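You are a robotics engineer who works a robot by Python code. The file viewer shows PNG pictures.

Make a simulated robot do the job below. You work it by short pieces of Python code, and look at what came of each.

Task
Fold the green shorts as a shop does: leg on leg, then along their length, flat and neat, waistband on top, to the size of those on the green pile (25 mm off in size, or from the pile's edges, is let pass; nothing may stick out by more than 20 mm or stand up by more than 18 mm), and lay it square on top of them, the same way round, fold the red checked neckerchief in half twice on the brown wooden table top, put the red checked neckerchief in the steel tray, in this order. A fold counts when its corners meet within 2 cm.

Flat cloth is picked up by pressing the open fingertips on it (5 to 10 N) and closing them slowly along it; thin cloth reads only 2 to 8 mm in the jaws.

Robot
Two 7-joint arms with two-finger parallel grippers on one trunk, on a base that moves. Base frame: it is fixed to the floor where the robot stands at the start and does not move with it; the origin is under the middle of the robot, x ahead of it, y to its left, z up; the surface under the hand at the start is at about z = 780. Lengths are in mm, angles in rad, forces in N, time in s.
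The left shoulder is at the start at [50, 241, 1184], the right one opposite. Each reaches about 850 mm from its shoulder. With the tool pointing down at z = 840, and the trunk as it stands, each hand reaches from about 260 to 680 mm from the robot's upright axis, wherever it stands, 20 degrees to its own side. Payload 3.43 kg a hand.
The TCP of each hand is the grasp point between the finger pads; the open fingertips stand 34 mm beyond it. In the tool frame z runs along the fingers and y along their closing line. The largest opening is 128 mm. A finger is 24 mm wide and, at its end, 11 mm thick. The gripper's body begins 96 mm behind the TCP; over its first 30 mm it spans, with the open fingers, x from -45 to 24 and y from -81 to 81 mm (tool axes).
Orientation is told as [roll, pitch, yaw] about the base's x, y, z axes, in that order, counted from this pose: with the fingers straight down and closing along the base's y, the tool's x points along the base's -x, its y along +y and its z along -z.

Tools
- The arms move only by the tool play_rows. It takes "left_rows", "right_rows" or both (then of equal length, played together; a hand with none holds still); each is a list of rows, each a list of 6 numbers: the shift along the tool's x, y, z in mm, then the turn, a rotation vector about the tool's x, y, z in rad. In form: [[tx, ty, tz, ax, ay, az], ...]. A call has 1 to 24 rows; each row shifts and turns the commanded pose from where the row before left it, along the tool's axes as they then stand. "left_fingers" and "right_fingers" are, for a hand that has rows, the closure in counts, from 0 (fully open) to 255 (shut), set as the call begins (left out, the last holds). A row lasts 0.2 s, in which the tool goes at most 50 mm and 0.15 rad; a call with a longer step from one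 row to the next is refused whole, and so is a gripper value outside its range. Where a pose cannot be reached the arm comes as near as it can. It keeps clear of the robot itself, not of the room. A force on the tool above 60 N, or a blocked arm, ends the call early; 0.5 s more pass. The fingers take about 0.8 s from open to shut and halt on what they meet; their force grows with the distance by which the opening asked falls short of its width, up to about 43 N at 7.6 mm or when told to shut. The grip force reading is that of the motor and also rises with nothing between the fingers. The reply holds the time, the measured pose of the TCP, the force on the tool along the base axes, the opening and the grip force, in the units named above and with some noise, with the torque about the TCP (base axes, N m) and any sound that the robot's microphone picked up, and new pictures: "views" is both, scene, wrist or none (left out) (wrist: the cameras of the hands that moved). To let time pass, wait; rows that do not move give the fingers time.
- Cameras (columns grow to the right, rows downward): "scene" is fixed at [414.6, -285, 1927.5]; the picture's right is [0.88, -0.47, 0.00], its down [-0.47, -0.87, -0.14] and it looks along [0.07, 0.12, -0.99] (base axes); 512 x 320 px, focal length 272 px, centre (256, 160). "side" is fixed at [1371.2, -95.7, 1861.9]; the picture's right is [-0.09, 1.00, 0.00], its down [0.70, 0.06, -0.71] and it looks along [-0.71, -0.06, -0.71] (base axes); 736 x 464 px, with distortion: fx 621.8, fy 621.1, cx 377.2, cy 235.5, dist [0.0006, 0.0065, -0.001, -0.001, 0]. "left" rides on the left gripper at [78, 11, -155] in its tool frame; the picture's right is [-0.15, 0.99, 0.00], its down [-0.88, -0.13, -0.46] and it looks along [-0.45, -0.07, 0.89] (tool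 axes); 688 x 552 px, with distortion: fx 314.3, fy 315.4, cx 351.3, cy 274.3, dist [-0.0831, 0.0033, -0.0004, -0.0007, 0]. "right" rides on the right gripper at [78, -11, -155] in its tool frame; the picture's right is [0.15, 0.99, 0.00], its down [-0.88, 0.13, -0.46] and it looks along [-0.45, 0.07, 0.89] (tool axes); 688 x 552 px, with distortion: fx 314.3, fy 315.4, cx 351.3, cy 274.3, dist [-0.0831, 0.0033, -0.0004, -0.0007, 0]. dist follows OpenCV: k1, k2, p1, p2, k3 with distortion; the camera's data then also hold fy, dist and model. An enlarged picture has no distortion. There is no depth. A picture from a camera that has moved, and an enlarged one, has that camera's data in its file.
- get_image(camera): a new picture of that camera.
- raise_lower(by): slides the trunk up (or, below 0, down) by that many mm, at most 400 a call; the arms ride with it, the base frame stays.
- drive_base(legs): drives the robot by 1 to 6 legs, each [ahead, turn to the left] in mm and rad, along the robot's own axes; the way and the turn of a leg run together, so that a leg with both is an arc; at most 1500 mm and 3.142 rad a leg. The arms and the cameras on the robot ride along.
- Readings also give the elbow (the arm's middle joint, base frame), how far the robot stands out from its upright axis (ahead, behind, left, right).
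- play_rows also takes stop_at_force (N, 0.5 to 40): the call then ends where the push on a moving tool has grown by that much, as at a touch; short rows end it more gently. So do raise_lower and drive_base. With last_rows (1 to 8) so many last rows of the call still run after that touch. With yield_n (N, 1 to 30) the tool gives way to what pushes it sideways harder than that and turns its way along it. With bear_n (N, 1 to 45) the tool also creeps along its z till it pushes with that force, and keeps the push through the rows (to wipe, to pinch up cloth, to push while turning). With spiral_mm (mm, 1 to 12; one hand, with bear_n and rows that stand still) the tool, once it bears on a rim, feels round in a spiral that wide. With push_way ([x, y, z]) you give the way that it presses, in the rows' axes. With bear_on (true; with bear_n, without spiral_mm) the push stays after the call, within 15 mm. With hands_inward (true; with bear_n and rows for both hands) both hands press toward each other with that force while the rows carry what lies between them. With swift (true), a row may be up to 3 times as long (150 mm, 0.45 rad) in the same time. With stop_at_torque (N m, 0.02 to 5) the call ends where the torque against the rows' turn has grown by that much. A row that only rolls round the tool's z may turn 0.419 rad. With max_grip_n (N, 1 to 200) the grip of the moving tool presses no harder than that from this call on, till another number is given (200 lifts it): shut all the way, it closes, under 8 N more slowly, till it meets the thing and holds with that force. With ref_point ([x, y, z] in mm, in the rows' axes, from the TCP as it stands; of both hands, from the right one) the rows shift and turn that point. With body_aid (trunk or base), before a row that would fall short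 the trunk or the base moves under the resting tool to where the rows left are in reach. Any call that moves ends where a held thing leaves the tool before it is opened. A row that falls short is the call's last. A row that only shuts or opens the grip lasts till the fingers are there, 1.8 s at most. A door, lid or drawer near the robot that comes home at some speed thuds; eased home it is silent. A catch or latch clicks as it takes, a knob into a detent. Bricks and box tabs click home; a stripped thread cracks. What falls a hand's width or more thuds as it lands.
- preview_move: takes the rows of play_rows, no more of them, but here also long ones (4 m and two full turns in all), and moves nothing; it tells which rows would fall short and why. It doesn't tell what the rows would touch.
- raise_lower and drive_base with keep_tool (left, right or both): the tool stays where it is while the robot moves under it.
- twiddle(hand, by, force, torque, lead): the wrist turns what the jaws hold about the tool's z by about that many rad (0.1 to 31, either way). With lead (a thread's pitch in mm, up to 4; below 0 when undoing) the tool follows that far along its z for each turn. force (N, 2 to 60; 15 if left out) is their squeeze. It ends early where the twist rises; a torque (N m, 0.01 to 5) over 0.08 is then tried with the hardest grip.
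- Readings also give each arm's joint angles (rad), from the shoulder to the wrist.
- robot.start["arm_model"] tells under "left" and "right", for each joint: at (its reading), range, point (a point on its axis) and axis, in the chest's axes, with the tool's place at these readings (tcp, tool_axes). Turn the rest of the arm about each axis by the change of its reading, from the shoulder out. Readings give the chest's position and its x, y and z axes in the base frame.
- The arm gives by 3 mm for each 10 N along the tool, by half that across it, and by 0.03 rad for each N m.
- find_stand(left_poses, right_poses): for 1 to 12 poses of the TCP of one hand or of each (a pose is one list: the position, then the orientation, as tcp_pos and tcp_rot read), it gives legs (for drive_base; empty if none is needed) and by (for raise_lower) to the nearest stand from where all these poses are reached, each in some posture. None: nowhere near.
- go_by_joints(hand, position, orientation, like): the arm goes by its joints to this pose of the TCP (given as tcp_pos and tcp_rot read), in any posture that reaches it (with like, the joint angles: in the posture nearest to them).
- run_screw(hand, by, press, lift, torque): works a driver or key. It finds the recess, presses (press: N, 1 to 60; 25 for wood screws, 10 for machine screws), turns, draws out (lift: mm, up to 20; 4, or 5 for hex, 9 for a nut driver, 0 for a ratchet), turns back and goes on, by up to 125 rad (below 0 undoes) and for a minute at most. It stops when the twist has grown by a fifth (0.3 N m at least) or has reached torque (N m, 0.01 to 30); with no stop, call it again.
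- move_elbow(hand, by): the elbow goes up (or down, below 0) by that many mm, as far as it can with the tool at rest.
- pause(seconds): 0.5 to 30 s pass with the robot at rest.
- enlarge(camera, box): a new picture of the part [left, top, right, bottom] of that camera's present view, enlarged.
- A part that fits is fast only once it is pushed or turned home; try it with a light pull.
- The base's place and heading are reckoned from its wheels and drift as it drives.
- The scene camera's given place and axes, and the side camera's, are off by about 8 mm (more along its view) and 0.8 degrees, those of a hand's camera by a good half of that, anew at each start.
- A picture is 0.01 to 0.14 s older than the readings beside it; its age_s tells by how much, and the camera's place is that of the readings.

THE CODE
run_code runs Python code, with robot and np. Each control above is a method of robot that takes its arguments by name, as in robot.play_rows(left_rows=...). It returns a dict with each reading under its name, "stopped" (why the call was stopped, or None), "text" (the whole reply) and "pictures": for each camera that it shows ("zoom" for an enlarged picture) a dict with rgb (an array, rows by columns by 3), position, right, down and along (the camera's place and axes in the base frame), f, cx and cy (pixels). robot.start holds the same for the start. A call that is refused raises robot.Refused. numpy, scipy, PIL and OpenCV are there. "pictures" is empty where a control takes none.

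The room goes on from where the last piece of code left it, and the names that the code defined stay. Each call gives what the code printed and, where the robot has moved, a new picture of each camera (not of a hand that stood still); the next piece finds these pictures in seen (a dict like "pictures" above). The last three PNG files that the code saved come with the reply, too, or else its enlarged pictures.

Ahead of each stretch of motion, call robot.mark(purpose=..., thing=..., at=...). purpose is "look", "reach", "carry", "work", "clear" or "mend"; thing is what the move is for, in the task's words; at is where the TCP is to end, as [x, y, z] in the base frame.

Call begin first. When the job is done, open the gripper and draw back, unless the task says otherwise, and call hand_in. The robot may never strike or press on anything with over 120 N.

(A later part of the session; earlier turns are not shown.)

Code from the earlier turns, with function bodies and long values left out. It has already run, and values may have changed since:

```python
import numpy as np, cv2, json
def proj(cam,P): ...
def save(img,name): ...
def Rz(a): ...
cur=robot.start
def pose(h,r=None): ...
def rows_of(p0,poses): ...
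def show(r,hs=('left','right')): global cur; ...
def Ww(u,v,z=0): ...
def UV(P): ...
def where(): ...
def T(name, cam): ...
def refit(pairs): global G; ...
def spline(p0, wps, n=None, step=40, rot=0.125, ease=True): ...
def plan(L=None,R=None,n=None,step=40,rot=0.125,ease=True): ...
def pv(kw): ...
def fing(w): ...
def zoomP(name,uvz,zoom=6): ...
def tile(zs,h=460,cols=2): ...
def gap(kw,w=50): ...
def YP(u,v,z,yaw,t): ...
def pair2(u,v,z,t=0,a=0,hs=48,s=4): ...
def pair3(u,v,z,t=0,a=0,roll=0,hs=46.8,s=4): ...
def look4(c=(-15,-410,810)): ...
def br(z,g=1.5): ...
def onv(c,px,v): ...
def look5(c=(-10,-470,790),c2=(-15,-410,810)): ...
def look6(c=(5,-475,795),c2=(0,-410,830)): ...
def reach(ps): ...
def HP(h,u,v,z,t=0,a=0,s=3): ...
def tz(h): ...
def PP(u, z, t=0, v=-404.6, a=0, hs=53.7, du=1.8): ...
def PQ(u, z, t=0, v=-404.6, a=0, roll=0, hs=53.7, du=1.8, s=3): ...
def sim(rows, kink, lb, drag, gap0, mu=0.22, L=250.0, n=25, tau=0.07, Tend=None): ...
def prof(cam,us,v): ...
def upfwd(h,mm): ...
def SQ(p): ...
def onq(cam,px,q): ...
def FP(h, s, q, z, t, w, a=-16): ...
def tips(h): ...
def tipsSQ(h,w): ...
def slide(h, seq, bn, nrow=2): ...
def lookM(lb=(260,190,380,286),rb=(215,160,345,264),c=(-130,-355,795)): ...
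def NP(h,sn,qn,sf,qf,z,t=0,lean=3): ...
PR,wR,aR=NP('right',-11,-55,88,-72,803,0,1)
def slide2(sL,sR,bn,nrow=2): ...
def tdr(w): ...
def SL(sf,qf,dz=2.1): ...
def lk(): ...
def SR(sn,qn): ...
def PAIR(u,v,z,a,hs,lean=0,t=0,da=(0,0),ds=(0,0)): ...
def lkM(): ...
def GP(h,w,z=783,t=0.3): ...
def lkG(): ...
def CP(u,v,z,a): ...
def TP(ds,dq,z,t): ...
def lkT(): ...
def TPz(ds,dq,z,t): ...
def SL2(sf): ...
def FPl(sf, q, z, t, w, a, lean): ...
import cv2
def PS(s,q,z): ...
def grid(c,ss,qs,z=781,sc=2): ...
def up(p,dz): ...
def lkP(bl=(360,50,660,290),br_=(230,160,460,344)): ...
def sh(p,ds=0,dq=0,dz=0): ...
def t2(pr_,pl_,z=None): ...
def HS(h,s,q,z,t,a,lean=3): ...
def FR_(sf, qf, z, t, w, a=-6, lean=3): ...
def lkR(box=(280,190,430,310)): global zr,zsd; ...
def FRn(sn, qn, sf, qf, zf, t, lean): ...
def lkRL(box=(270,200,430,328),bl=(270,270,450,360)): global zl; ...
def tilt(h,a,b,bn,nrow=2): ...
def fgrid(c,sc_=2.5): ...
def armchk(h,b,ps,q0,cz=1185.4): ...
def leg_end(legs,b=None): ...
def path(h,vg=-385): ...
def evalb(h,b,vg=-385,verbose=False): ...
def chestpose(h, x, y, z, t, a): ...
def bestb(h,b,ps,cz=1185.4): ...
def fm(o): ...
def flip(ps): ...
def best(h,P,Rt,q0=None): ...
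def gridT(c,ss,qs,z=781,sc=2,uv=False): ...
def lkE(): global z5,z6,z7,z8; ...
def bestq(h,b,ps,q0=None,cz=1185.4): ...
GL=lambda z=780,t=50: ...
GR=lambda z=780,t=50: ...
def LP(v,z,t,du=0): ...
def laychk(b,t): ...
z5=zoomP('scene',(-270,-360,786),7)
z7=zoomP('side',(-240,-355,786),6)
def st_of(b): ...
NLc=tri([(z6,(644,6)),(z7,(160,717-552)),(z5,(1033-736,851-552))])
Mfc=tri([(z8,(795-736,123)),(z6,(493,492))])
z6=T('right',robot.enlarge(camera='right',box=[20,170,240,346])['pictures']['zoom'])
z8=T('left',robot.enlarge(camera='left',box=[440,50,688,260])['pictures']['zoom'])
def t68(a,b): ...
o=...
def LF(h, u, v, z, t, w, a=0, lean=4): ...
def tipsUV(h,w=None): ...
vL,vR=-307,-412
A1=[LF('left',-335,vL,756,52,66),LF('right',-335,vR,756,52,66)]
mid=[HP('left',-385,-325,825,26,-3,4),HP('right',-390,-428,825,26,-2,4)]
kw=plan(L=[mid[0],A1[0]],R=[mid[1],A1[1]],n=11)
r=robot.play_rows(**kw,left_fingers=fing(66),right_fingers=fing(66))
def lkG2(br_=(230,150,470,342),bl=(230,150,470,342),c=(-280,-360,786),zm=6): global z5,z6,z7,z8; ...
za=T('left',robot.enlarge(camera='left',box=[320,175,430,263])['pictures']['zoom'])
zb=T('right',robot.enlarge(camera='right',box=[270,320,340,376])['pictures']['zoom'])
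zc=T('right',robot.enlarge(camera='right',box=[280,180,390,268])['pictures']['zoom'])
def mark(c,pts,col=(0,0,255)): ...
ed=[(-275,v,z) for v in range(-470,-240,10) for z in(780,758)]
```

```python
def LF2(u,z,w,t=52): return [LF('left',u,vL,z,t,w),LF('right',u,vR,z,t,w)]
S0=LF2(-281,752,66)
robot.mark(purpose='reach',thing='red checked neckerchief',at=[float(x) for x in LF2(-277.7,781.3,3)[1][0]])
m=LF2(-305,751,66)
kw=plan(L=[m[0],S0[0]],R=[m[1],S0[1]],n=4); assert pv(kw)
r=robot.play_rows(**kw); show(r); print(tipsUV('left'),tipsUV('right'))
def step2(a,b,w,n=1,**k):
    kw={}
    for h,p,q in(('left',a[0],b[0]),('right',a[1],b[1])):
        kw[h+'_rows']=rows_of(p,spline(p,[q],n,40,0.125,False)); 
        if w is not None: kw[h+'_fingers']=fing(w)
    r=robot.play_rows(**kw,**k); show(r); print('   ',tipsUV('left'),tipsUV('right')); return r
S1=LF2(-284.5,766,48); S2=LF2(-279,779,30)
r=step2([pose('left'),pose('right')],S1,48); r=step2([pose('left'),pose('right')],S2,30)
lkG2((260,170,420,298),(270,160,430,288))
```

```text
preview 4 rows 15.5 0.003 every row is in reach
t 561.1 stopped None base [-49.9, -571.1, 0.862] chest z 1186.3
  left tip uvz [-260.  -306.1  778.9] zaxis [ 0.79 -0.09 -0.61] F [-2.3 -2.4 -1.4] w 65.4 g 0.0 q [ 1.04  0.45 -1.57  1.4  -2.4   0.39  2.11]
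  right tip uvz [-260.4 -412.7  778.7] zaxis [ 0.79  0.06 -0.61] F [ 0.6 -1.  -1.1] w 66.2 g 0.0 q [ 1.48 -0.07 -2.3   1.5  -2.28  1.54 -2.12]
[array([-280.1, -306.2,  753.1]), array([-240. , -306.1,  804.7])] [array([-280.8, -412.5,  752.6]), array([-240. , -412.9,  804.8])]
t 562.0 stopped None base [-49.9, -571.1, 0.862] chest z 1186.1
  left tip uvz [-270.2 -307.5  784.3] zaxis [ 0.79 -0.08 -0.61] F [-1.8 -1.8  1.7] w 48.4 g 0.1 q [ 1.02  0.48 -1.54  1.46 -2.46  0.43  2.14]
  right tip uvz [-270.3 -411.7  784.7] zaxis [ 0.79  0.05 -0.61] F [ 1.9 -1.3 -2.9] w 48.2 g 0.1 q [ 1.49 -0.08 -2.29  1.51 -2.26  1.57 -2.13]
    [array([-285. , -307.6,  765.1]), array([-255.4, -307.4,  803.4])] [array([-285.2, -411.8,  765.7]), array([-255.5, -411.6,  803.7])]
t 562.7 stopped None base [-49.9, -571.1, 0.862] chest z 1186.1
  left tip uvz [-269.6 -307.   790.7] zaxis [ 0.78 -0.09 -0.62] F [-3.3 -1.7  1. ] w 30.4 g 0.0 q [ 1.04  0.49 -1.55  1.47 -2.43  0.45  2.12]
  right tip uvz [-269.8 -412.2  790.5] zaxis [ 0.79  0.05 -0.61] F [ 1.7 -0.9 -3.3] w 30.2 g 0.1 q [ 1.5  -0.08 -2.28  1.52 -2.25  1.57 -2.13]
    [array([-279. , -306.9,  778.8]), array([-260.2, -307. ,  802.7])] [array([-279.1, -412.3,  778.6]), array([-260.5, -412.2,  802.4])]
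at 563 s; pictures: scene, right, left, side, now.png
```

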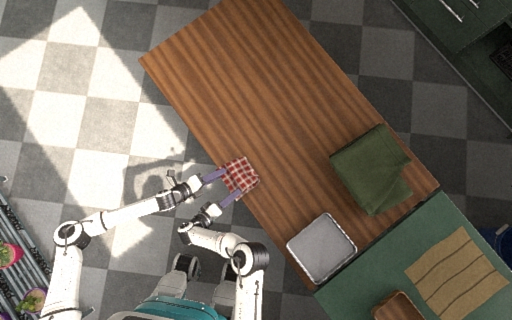

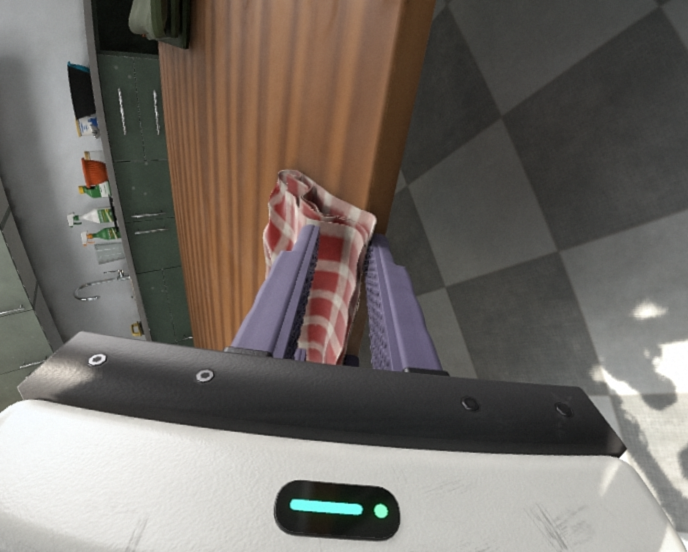

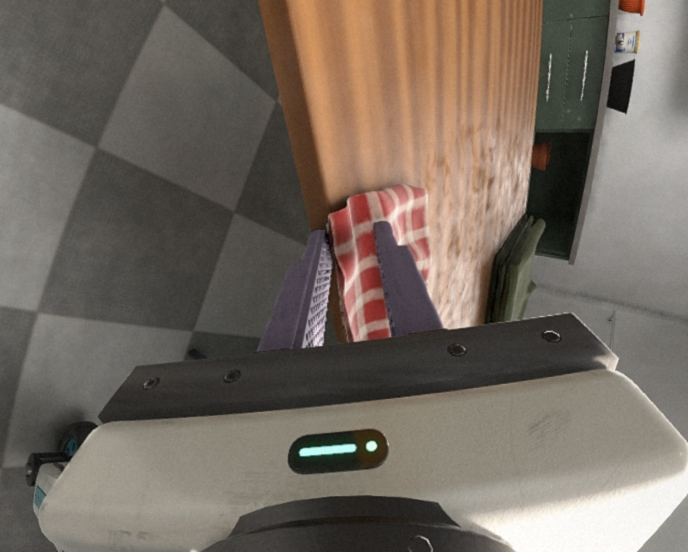

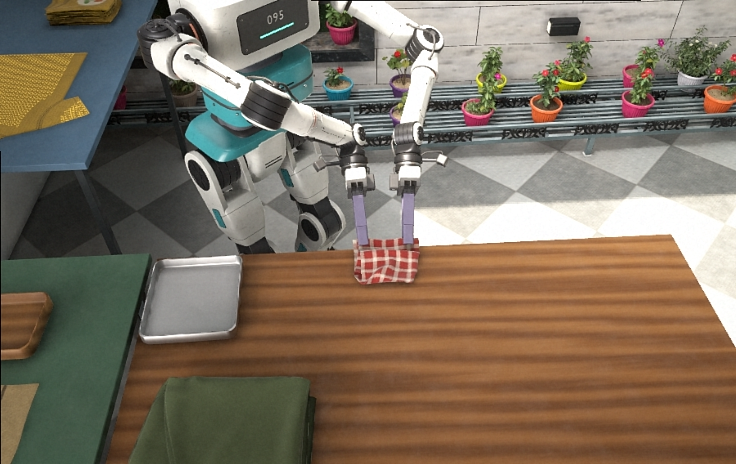

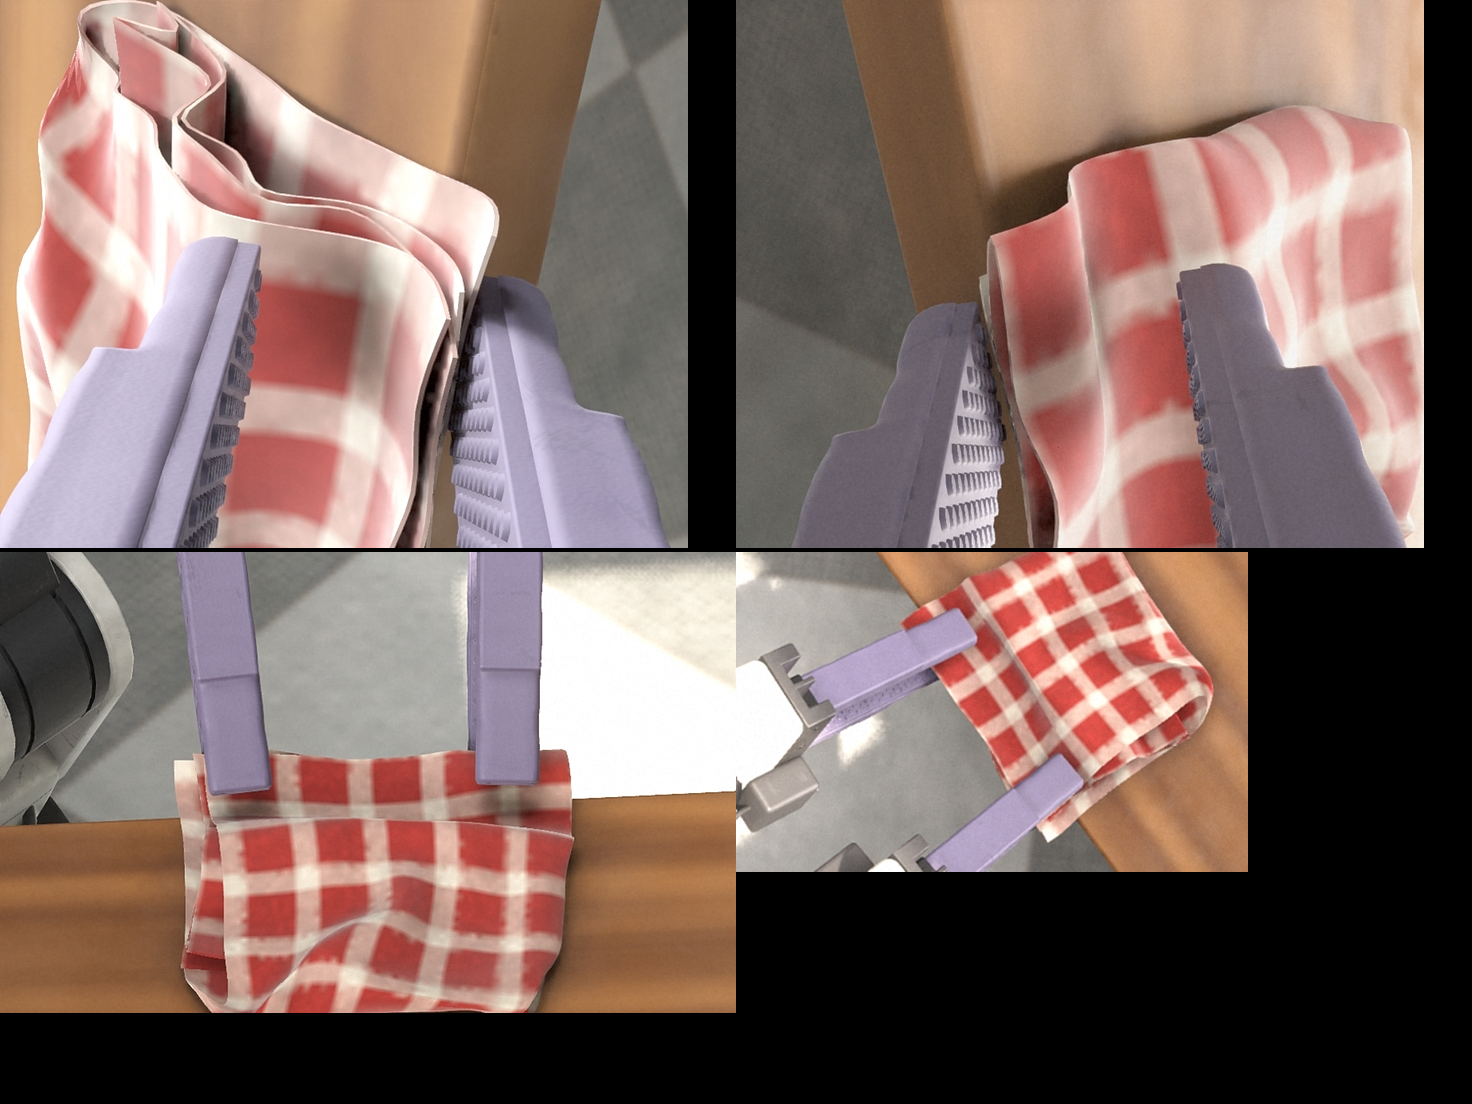

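```python
S3=LF2(-277.8,780.7,13); S4=LF2(-277.5,781.5,3)
robot.mark(purpose='reach',thing='red checked neckerchief',at=[float(x) for x in S4[1][0]])
r=step2([pose('left'),pose('right')],S3,13)
kw={}
for h,q in zip(('left','right'),S4):
    kw[h+'_rows']=rows_of(pose(h),[q])+[[0]*6]*3; kw[h+'_fingers']=255
r=robot.play_rows(**kw); show(r); print(tipsUV('left'),tipsUV('right'))
lkG2((290,180,410,276),(290,180,410,276))
```

```text
t 563.6 stopped None base [-49.9, -571.1, 0.862] chest z 1185.1
  left tip uvz [-274.2 -307.1  785.6] zaxis [ 0.78 -0.09 -0.62] F [-1.8 -1.1  2.2] w 13.4 g 0.1 q [ 1.05  0.5  -1.57  1.48 -2.44  0.43  2.15]
  right tip uvz [-273.9 -411.4  785.9] zaxis [ 0.79  0.06 -0.61] F [ 1.3 -2.1 -1.4] w 13.2 g 0.0 q [ 1.49 -0.08 -2.29  1.52 -2.26  1.57 -2.11]
    [array([-278.3, -307.1,  780.4]), array([-270. , -307.1,  790.9])] [array([-277.9, -411.3,  780.7]), array([-269.8, -411.4,  791.1])]
t 564.5 stopped None base [-49.9, -571.1, 0.862] chest z 1185.3
  left tip uvz [-276.1 -306.6  784.7] zaxis [ 0.79 -0.09 -0.61] F [-1.8 -1.   2.4] w 4.0 g 4.8 q [ 1.03  0.51 -1.56  1.48 -2.46  0.42  2.15]
  right tip uvz [-274.4 -412.   786.9] zaxis [ 0.8   0.05 -0.6 ] F [ 3.5 -1.4  4.7] w 3.2 g 42.9 q [ 1.49 -0.09 -2.29  1.51 -2.26  1.59 -2.1 ]
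[array([-277.4, -306.6,  783.1]), array([-274.9, -306.6,  786.3])] [array([-275.3, -411.9,  785.6]), array([-273.4, -412. ,  788.2])]
at 565 s; pictures: scene, right, left, side, now.png
```

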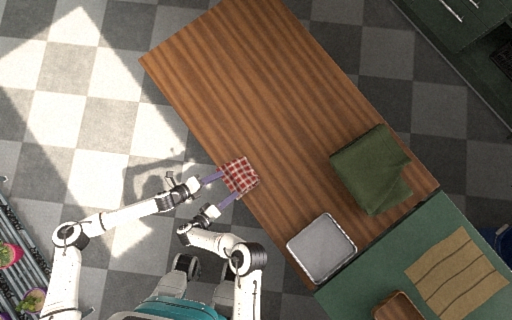

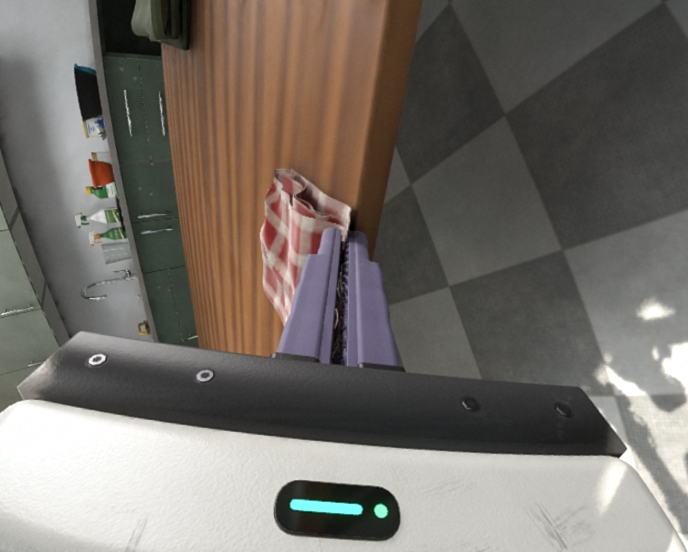

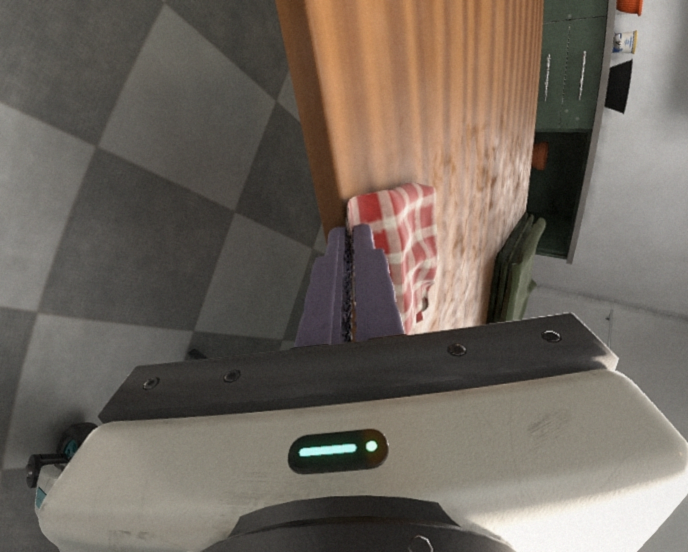

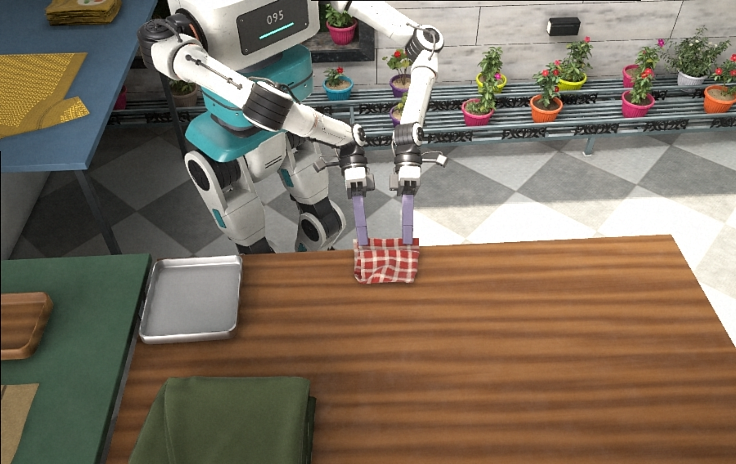

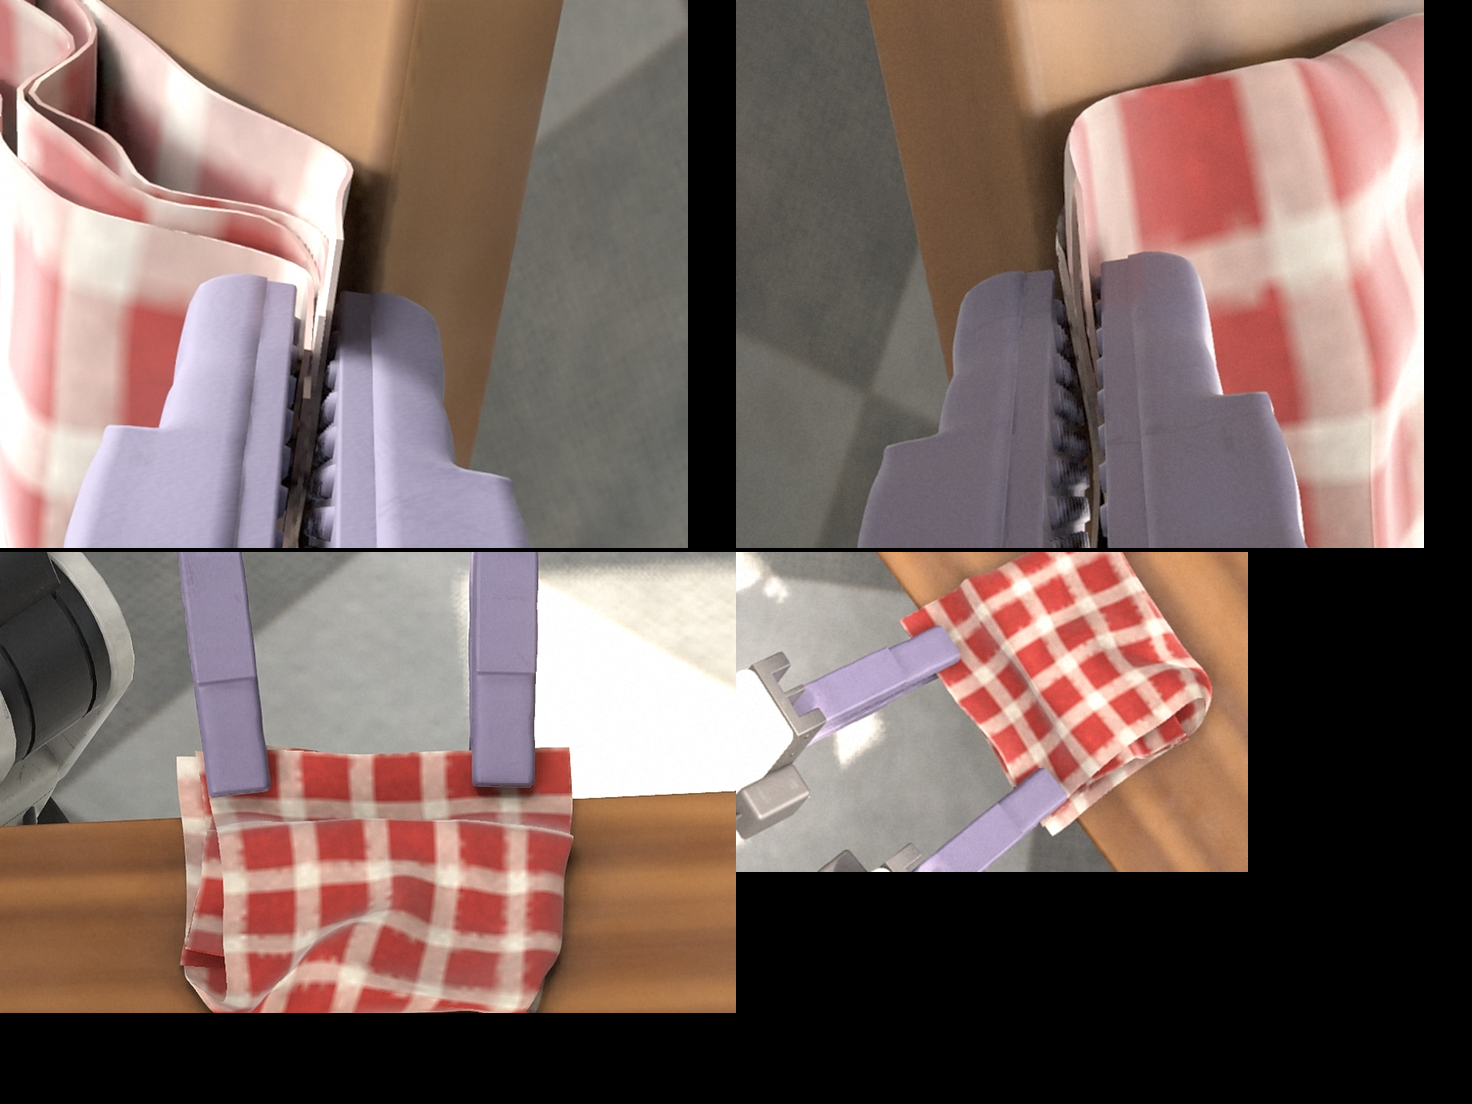

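```python
r=robot.play_rows(left_rows=[[0]*6]*2,right_rows=[[0]*6]*2); show(r); assert r['left_gripper_force']>25
def PR(u,v,z,t,a,hs=52.5,lean=4):
    n=np.array([-np.sin(np.radians(a)),np.cos(np.radians(a))])
    return [HP('left',u+hs*n[0],v+hs*n[1],z,t,a,lean),HP('right',u-hs*n[0],v-hs*n[1],z,t,a,lean)]
C1=PR(-266,-359.5,830,50,0)
robot.mark(purpose='carry',thing='red checked neckerchief',at=[float(x) for x in C1[1][0]])
kw=plan(L=[C1[0]],R=[C1[1]],n=4); assert pv(kw)
r=robot.play_rows(**kw); show(r)
lkG2((240,130,440,290),(270,130,470,290))
```

```text
t 565.0 stopped None base [-49.9, -571.1, 0.862] chest z 1185.1
  left tip uvz [-276.3 -306.7  784.7] zaxis [ 0.79 -0.09 -0.61] F [-1.5 -0.8  2.4] w 4.0 g 4.6 q [ 1.03  0.51 -1.56  1.48 -2.46  0.42  2.15]
  right tip uvz [-274.5 -411.9  786.8] zaxis [ 0.8   0.05 -0.6 ] F [ 3.6 -1.3  4.5] w 3.2 g 42.6 q [ 1.49 -0.1  -2.29  1.51 -2.26  1.59 -2.1 ]
Traceback (most recent call last):
  File "code320", line 2, in <module>
    r=robot.play_rows(left_rows=[[0]*6]*2,right_rows=[[0]*6]*2); show(r); assert r['left_gripper_force']>25
                                                                                 ^^^^^^^^^^^^^^^^^^^^^^^^^^
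AssertionError
at 565 s; pictures: scene, side
```

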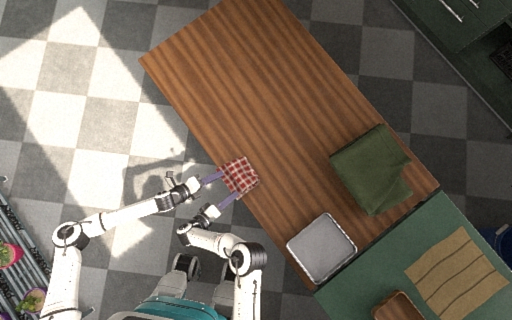

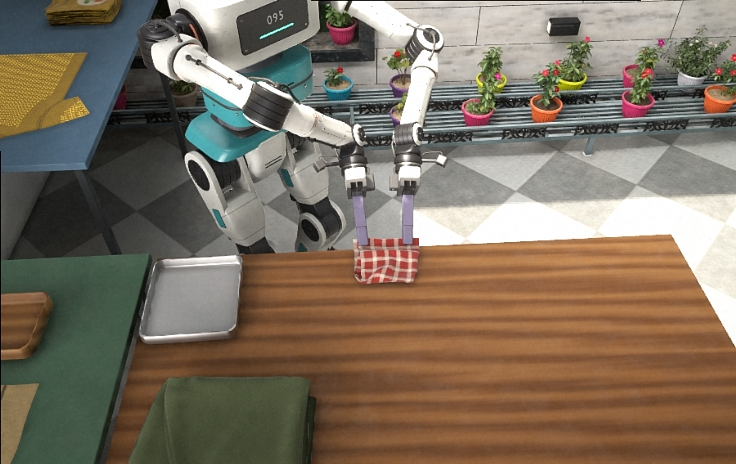

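```python
r=robot.play_rows(left_rows=[[0]*6]*2,left_fingers=255,max_grip_n=200); show(r); print(r['text'][:200])
```

```text
t 565.5 stopped None base [-49.9, -571.1, 0.862] chest z 1185.1
  left tip uvz [-276.3 -306.7  784.7] zaxis [ 0.79 -0.09 -0.61] F [-1.6 -0.8  2.5] w 4.0 g 4.8 q [ 1.03  0.51 -1.56  1.48 -2.46  0.42  2.15]
  right tip uvz [-274.5 -411.9  786.8] zaxis [ 0.8   0.05 -0.6 ] F [ 3.6 -1.4  4.4] w 3.2 g 43.3 q [ 1.49 -0.1  -2.29  1.51 -2.26  1.59 -2.1 ]
time: 565.5
left_tcp_pos: [327.1, -129.6, 805.4]
left_tcp_rot: [0.915, -0.04, -1.503]
left_ft_force: [-1.6, -0.8, 2.5]
left_mean force: [-1.63, -0.76, 2.43]
left_torque: [0.16, -0.49, 0.09]
left_width
at 566 s; pictures: scene, side
```

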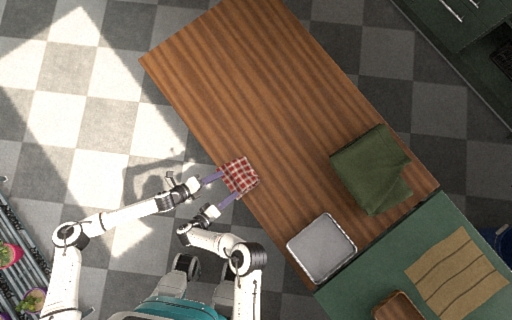

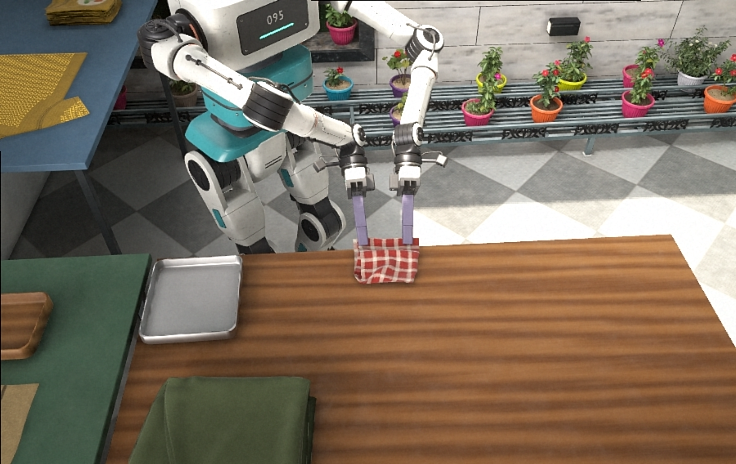

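```python
r=robot.pause(seconds=0.6); show(r,('left',))
if r['left_gripper_force']<20:
    r=robot.play_rows(left_rows=[[0]*6]*2,left_fingers=fing(9)); show(r,('left',))
    r=robot.play_rows(left_rows=[[0]*6]*3,left_fingers=255); show(r,('left',))
lkG2((290,180,410,276),(290,180,410,276))
```

```text
t 566.1 stopped None base [-49.9, -571.1, 0.862] chest z 1185.1
  left tip uvz [-276.3 -306.7  784.7] zaxis [ 0.79 -0.09 -0.61] F [-1.4 -0.8  2.4] w 4.0 g 4.4 q [ 1.03  0.51 -1.56  1.48 -2.46  0.42  2.15]
t 568.1 stopped None base [-49.9, -571.1, 0.862] chest z 1185.1
  left tip uvz [-276.4 -306.9  783.4] zaxis [ 0.79 -0.09 -0.61] F [-0.5 -0.9  0.2] w 9.0 g 0.0 q [ 1.03  0.5  -1.56  1.48 -2.45  0.42  2.15]
t 569.7 stopped None base [-49.9, -571.1, 0.862] chest z 1185.1
  left tip uvz [-274.7 -307.   788.3] zaxis [ 0.8  -0.09 -0.6 ] F [ 0.7 -1.1  5.3] w 3.2 g 42.5 q [ 1.02  0.51 -1.55  1.49 -2.47  0.41  2.15]
at 570 s; pictures: scene, left, side, now.png
```

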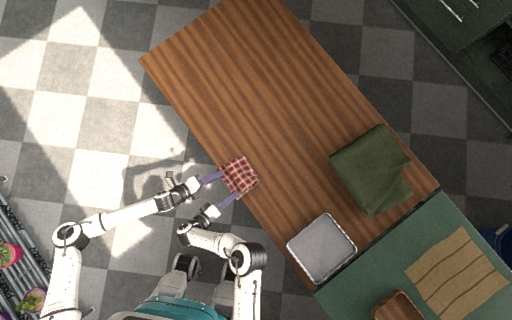

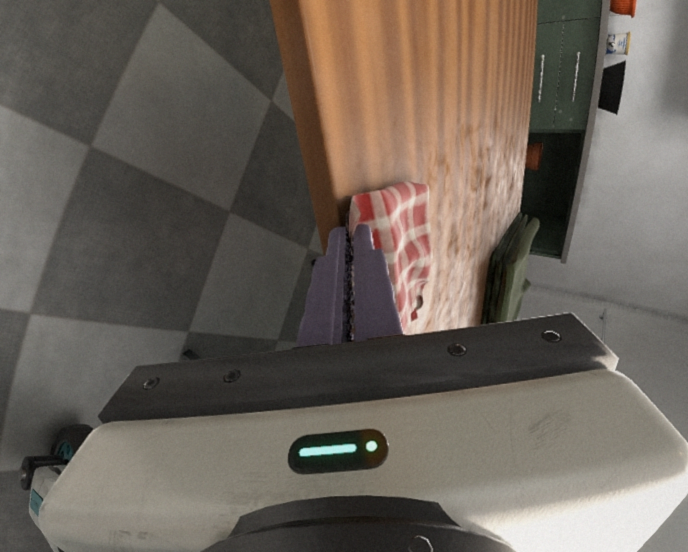

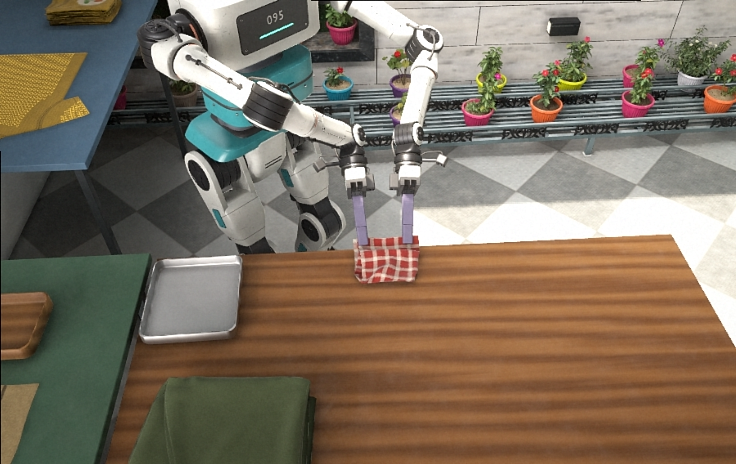

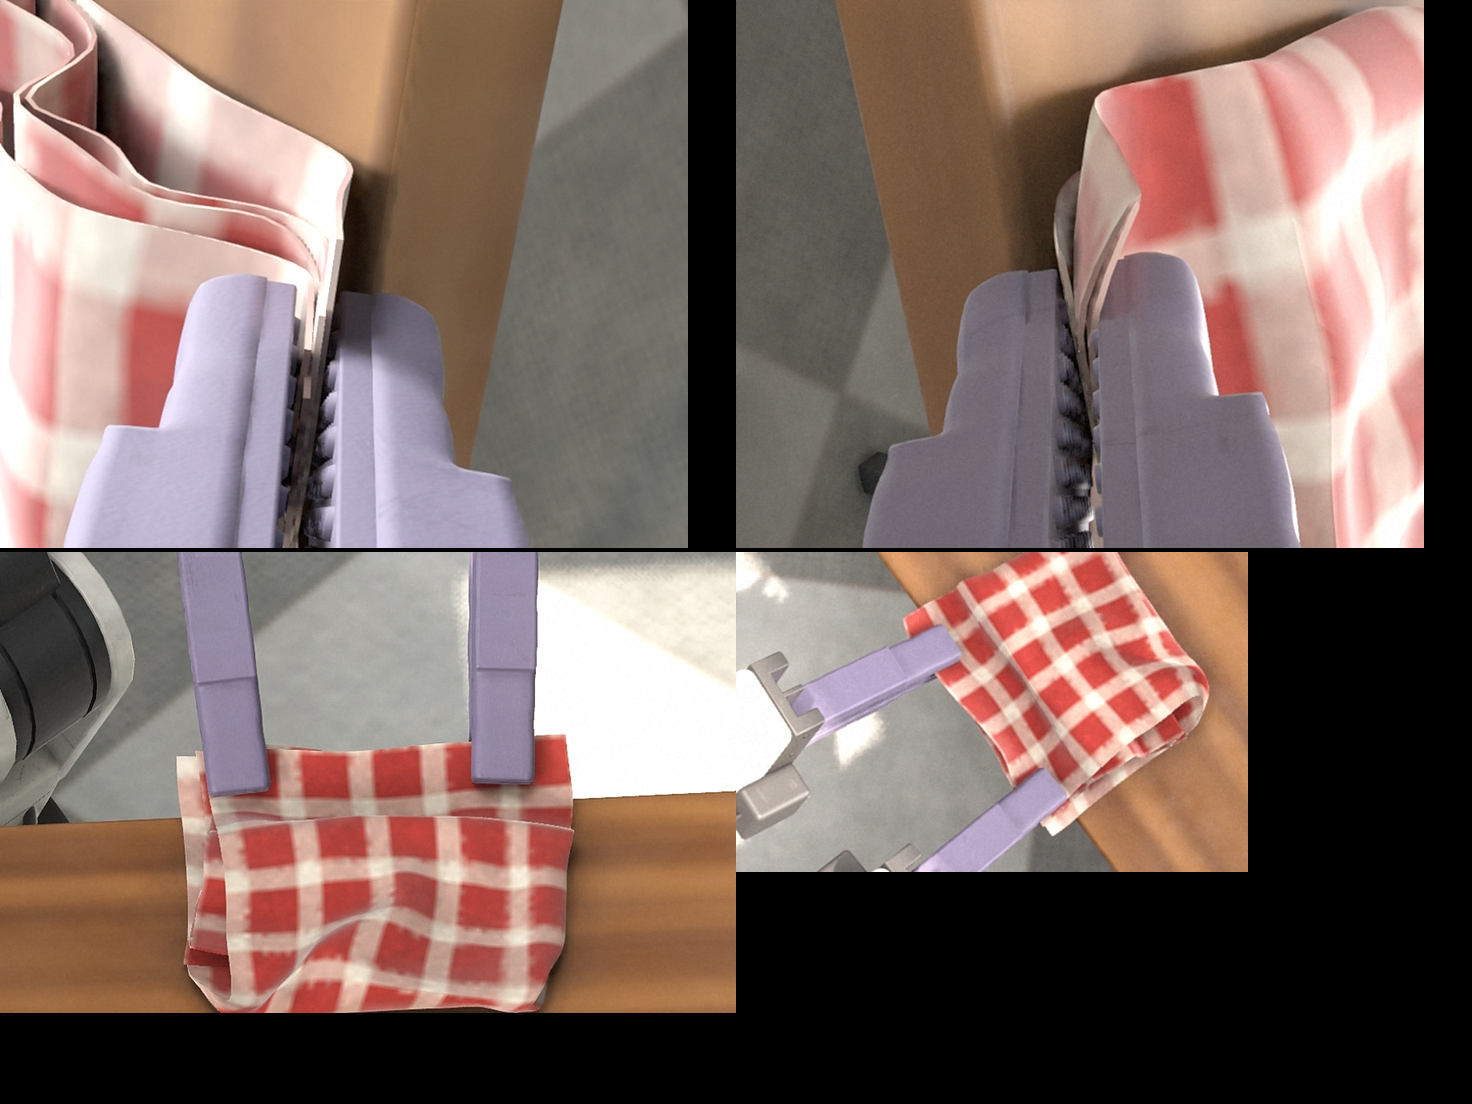

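```python
def PR(u,v,z,t,a,hs=52.5,lean=4):
    n=np.array([-np.sin(np.radians(a)),np.cos(np.radians(a))])
    return [HP('left',u+hs*n[0],v+hs*n[1],z,t,a,lean),HP('right',u-hs*n[0],v-hs*n[1],z,t,a,lean)]
C1=PR(-264,-359.5,835,50,0)
robot.mark(purpose='carry',thing='red checked neckerchief',at=[float(x) for x in C1[1][0]])
kw=plan(L=[C1[0]],R=[C1[1]],n=4); assert pv(kw)
r=robot.play_rows(**kw); show(r)
lkG2((240,130,440,290),(270,130,470,290))
```

```text
preview 4 rows 14.4 0.016 every row is in reach
t 571.0 stopped None base [-49.9, -571.1, 0.862] chest z 1185.0
  left tip uvz [-265.  -307.6  829.7] zaxis [ 0.75 -0.08 -0.65] F [-2.5 -2.3 -0.7] w 3.0 g 43.0 q [ 1.17  0.49 -1.58  1.54 -2.3   0.55  2.12]
  right tip uvz [-265.5 -411.8  831.3] zaxis [ 0.76  0.05 -0.65] F [ 1.2 -1.5 -1.1] w 3.2 g 42.8 q [ 1.61  0.01 -2.2   1.64 -2.2   1.58 -2.19]
at 571 s; pictures: scene, right, left, side, now.png
```

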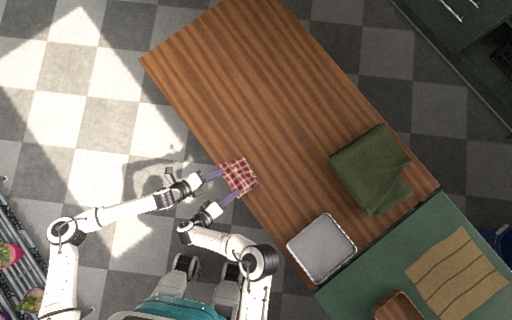

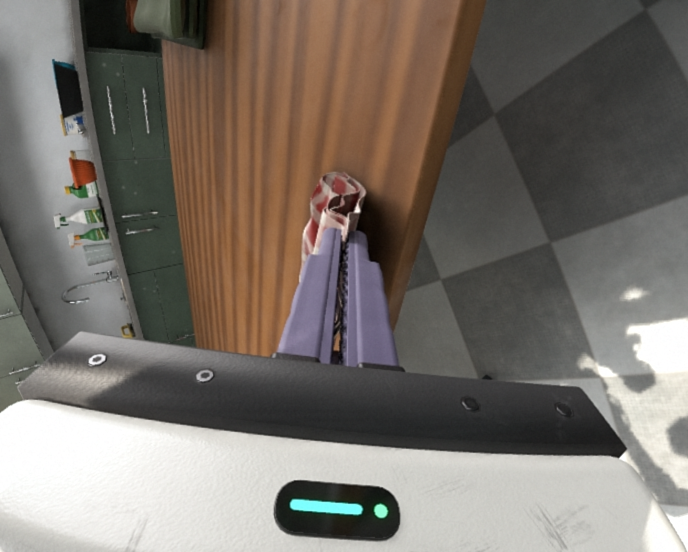

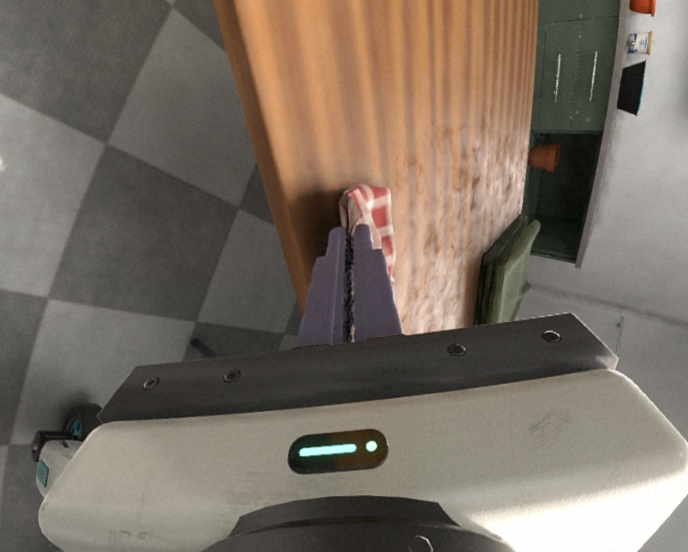

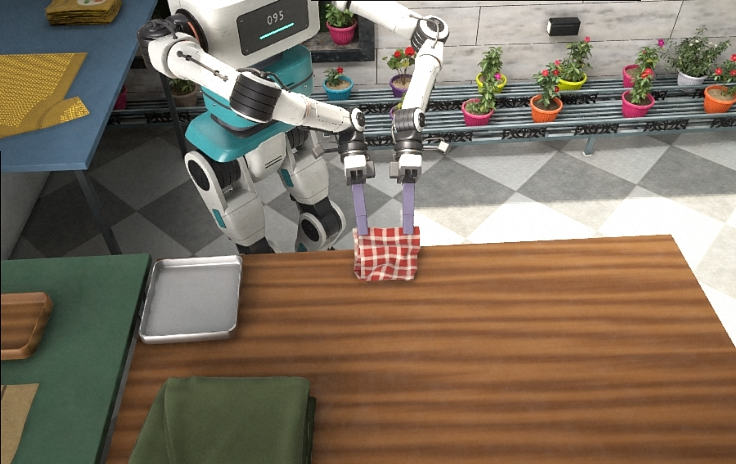

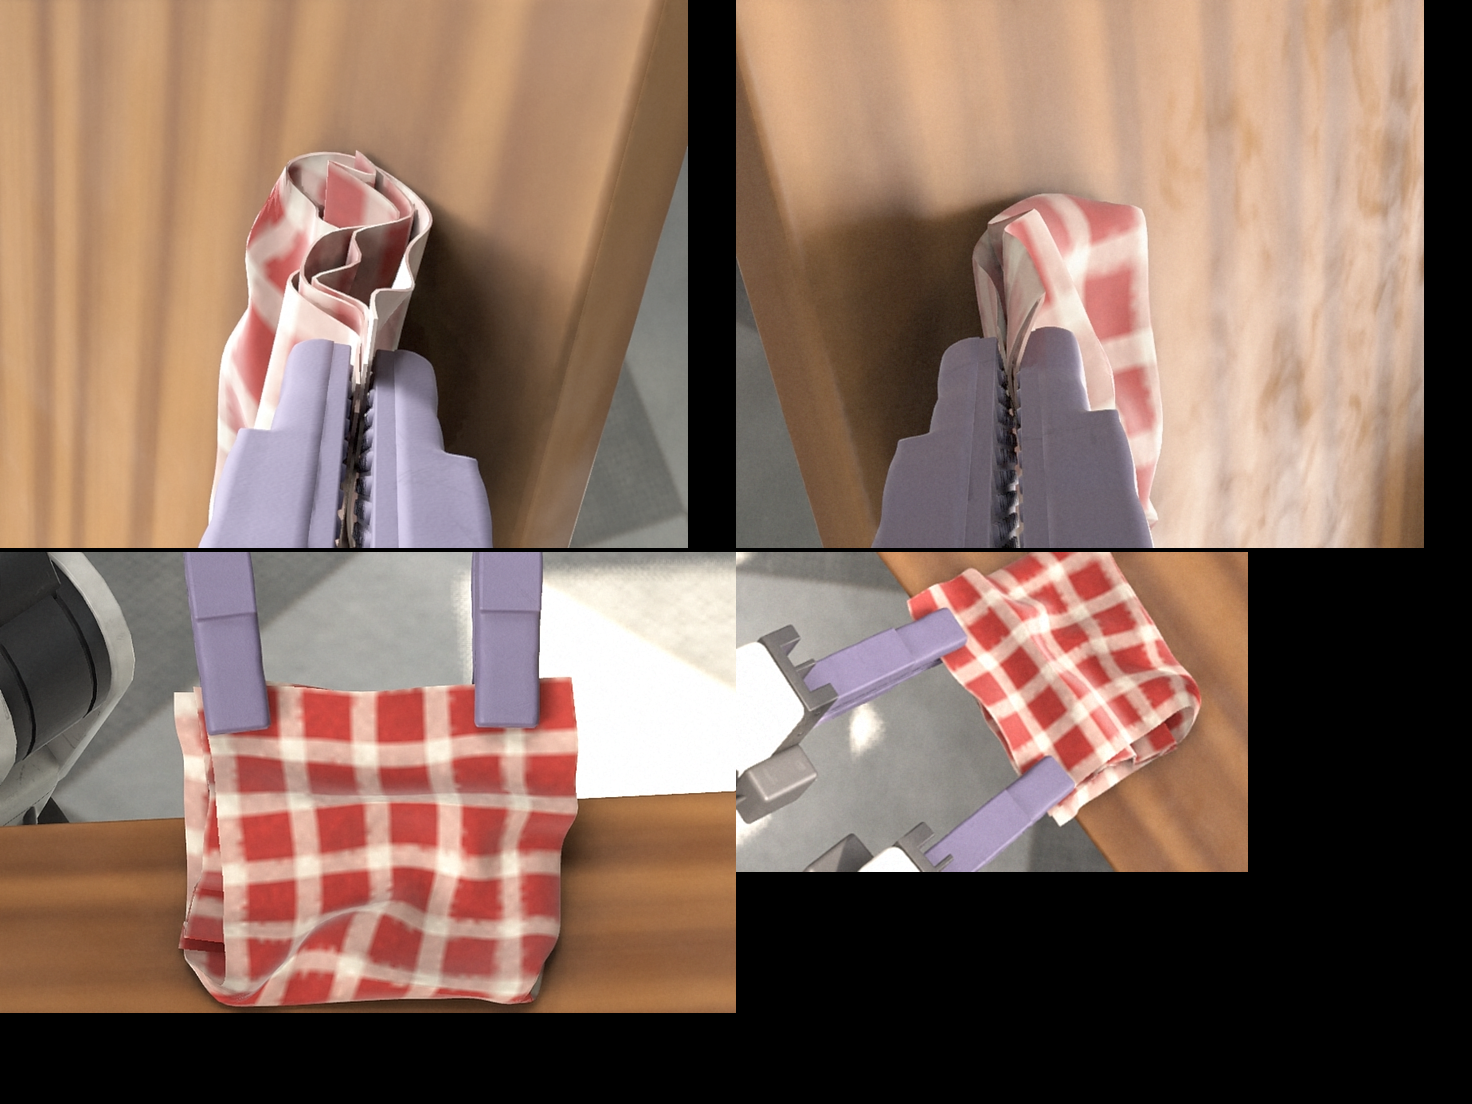

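```python
C2=PR(-262,-362,955,42,-2); m=PR(-252,-360,895,46,-1)
robot.mark(purpose='carry',thing='red checked neckerchief',at=[float(x) for x in C2[1][0]])
kw=plan(L=[m[0],C2[0]],R=[m[1],C2[1]],n=7); print(gap(kw,5)); assert pv(kw)
r=robot.play_rows(**kw); show(r)
lkG2((240,110,480,302),(220,110,460,302),c=(-255,-360,880),zm=5)
def laychk(b,t):
    o=[]
    for v,z in((-835,950),(-738,790)):
        L_,R_=PR(-137,v,z,t,-89); o+=[bestq('left',b,L_),bestq('right',b,R_)]
    return [fm(x) for x in o]
for legs in([[205,-0.78]],[[230,-0.7]],[[215,-0.45],[0,-0.4]],[[250,-0.5],[0,-0.4]],[[260,-0.3],[0,-0.7]]):
    b=leg_end(legs); print(legs,st_of(b),laychk(b,40))
```

```text
[31. 31. 31. 31. 31. 31. 31.]
preview 7 rows 21.5 0.024 every row is in reach
t 572.9 stopped None base [-49.9, -571.1, 0.862] chest z 1185.2
  left tip uvz [-260.5 -308.7  955.6] zaxis [ 0.66 -0.11 -0.74] F [-0.4 -1.9 -1. ] w 3.0 g 42.8 q [ 1.48  0.47 -1.53  1.57 -1.86  0.85  1.95]
  right tip uvz [-263.6 -414.4  954.2] zaxis [ 0.67  0.03 -0.74] F [ 2.   0.  -3.4] w 3.2 g 42.7 q [ 1.86  0.16 -1.98  1.76 -1.93  1.63 -2.37]
[[205, -0.78]] [ 268.7 -627.1   -2.5] ['0.54', '0.38', '0.78', '0.26']
[[230, -0.7]] [ 248. -610.    2.] ['0.40', '0.32', '0.64', '0.32']
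[[215, -0.45], [0, -0.4]] [ 270.8 -590.6   -6.6] ['0.53', '0.38', '0.77', '0.29']
[[250, -0.5], [0, -0.4]] [ 238.  -579.3   -9.4] ['0.59', '0.39', '0.84', '0.27']
[[260, -0.3], [0, -0.7]] [ 240.9 -551.6  -15.1] ['0.64', '0.40', '0.89', '0.27']
at 573 s; pictures: scene, right, left, side, now.png
```

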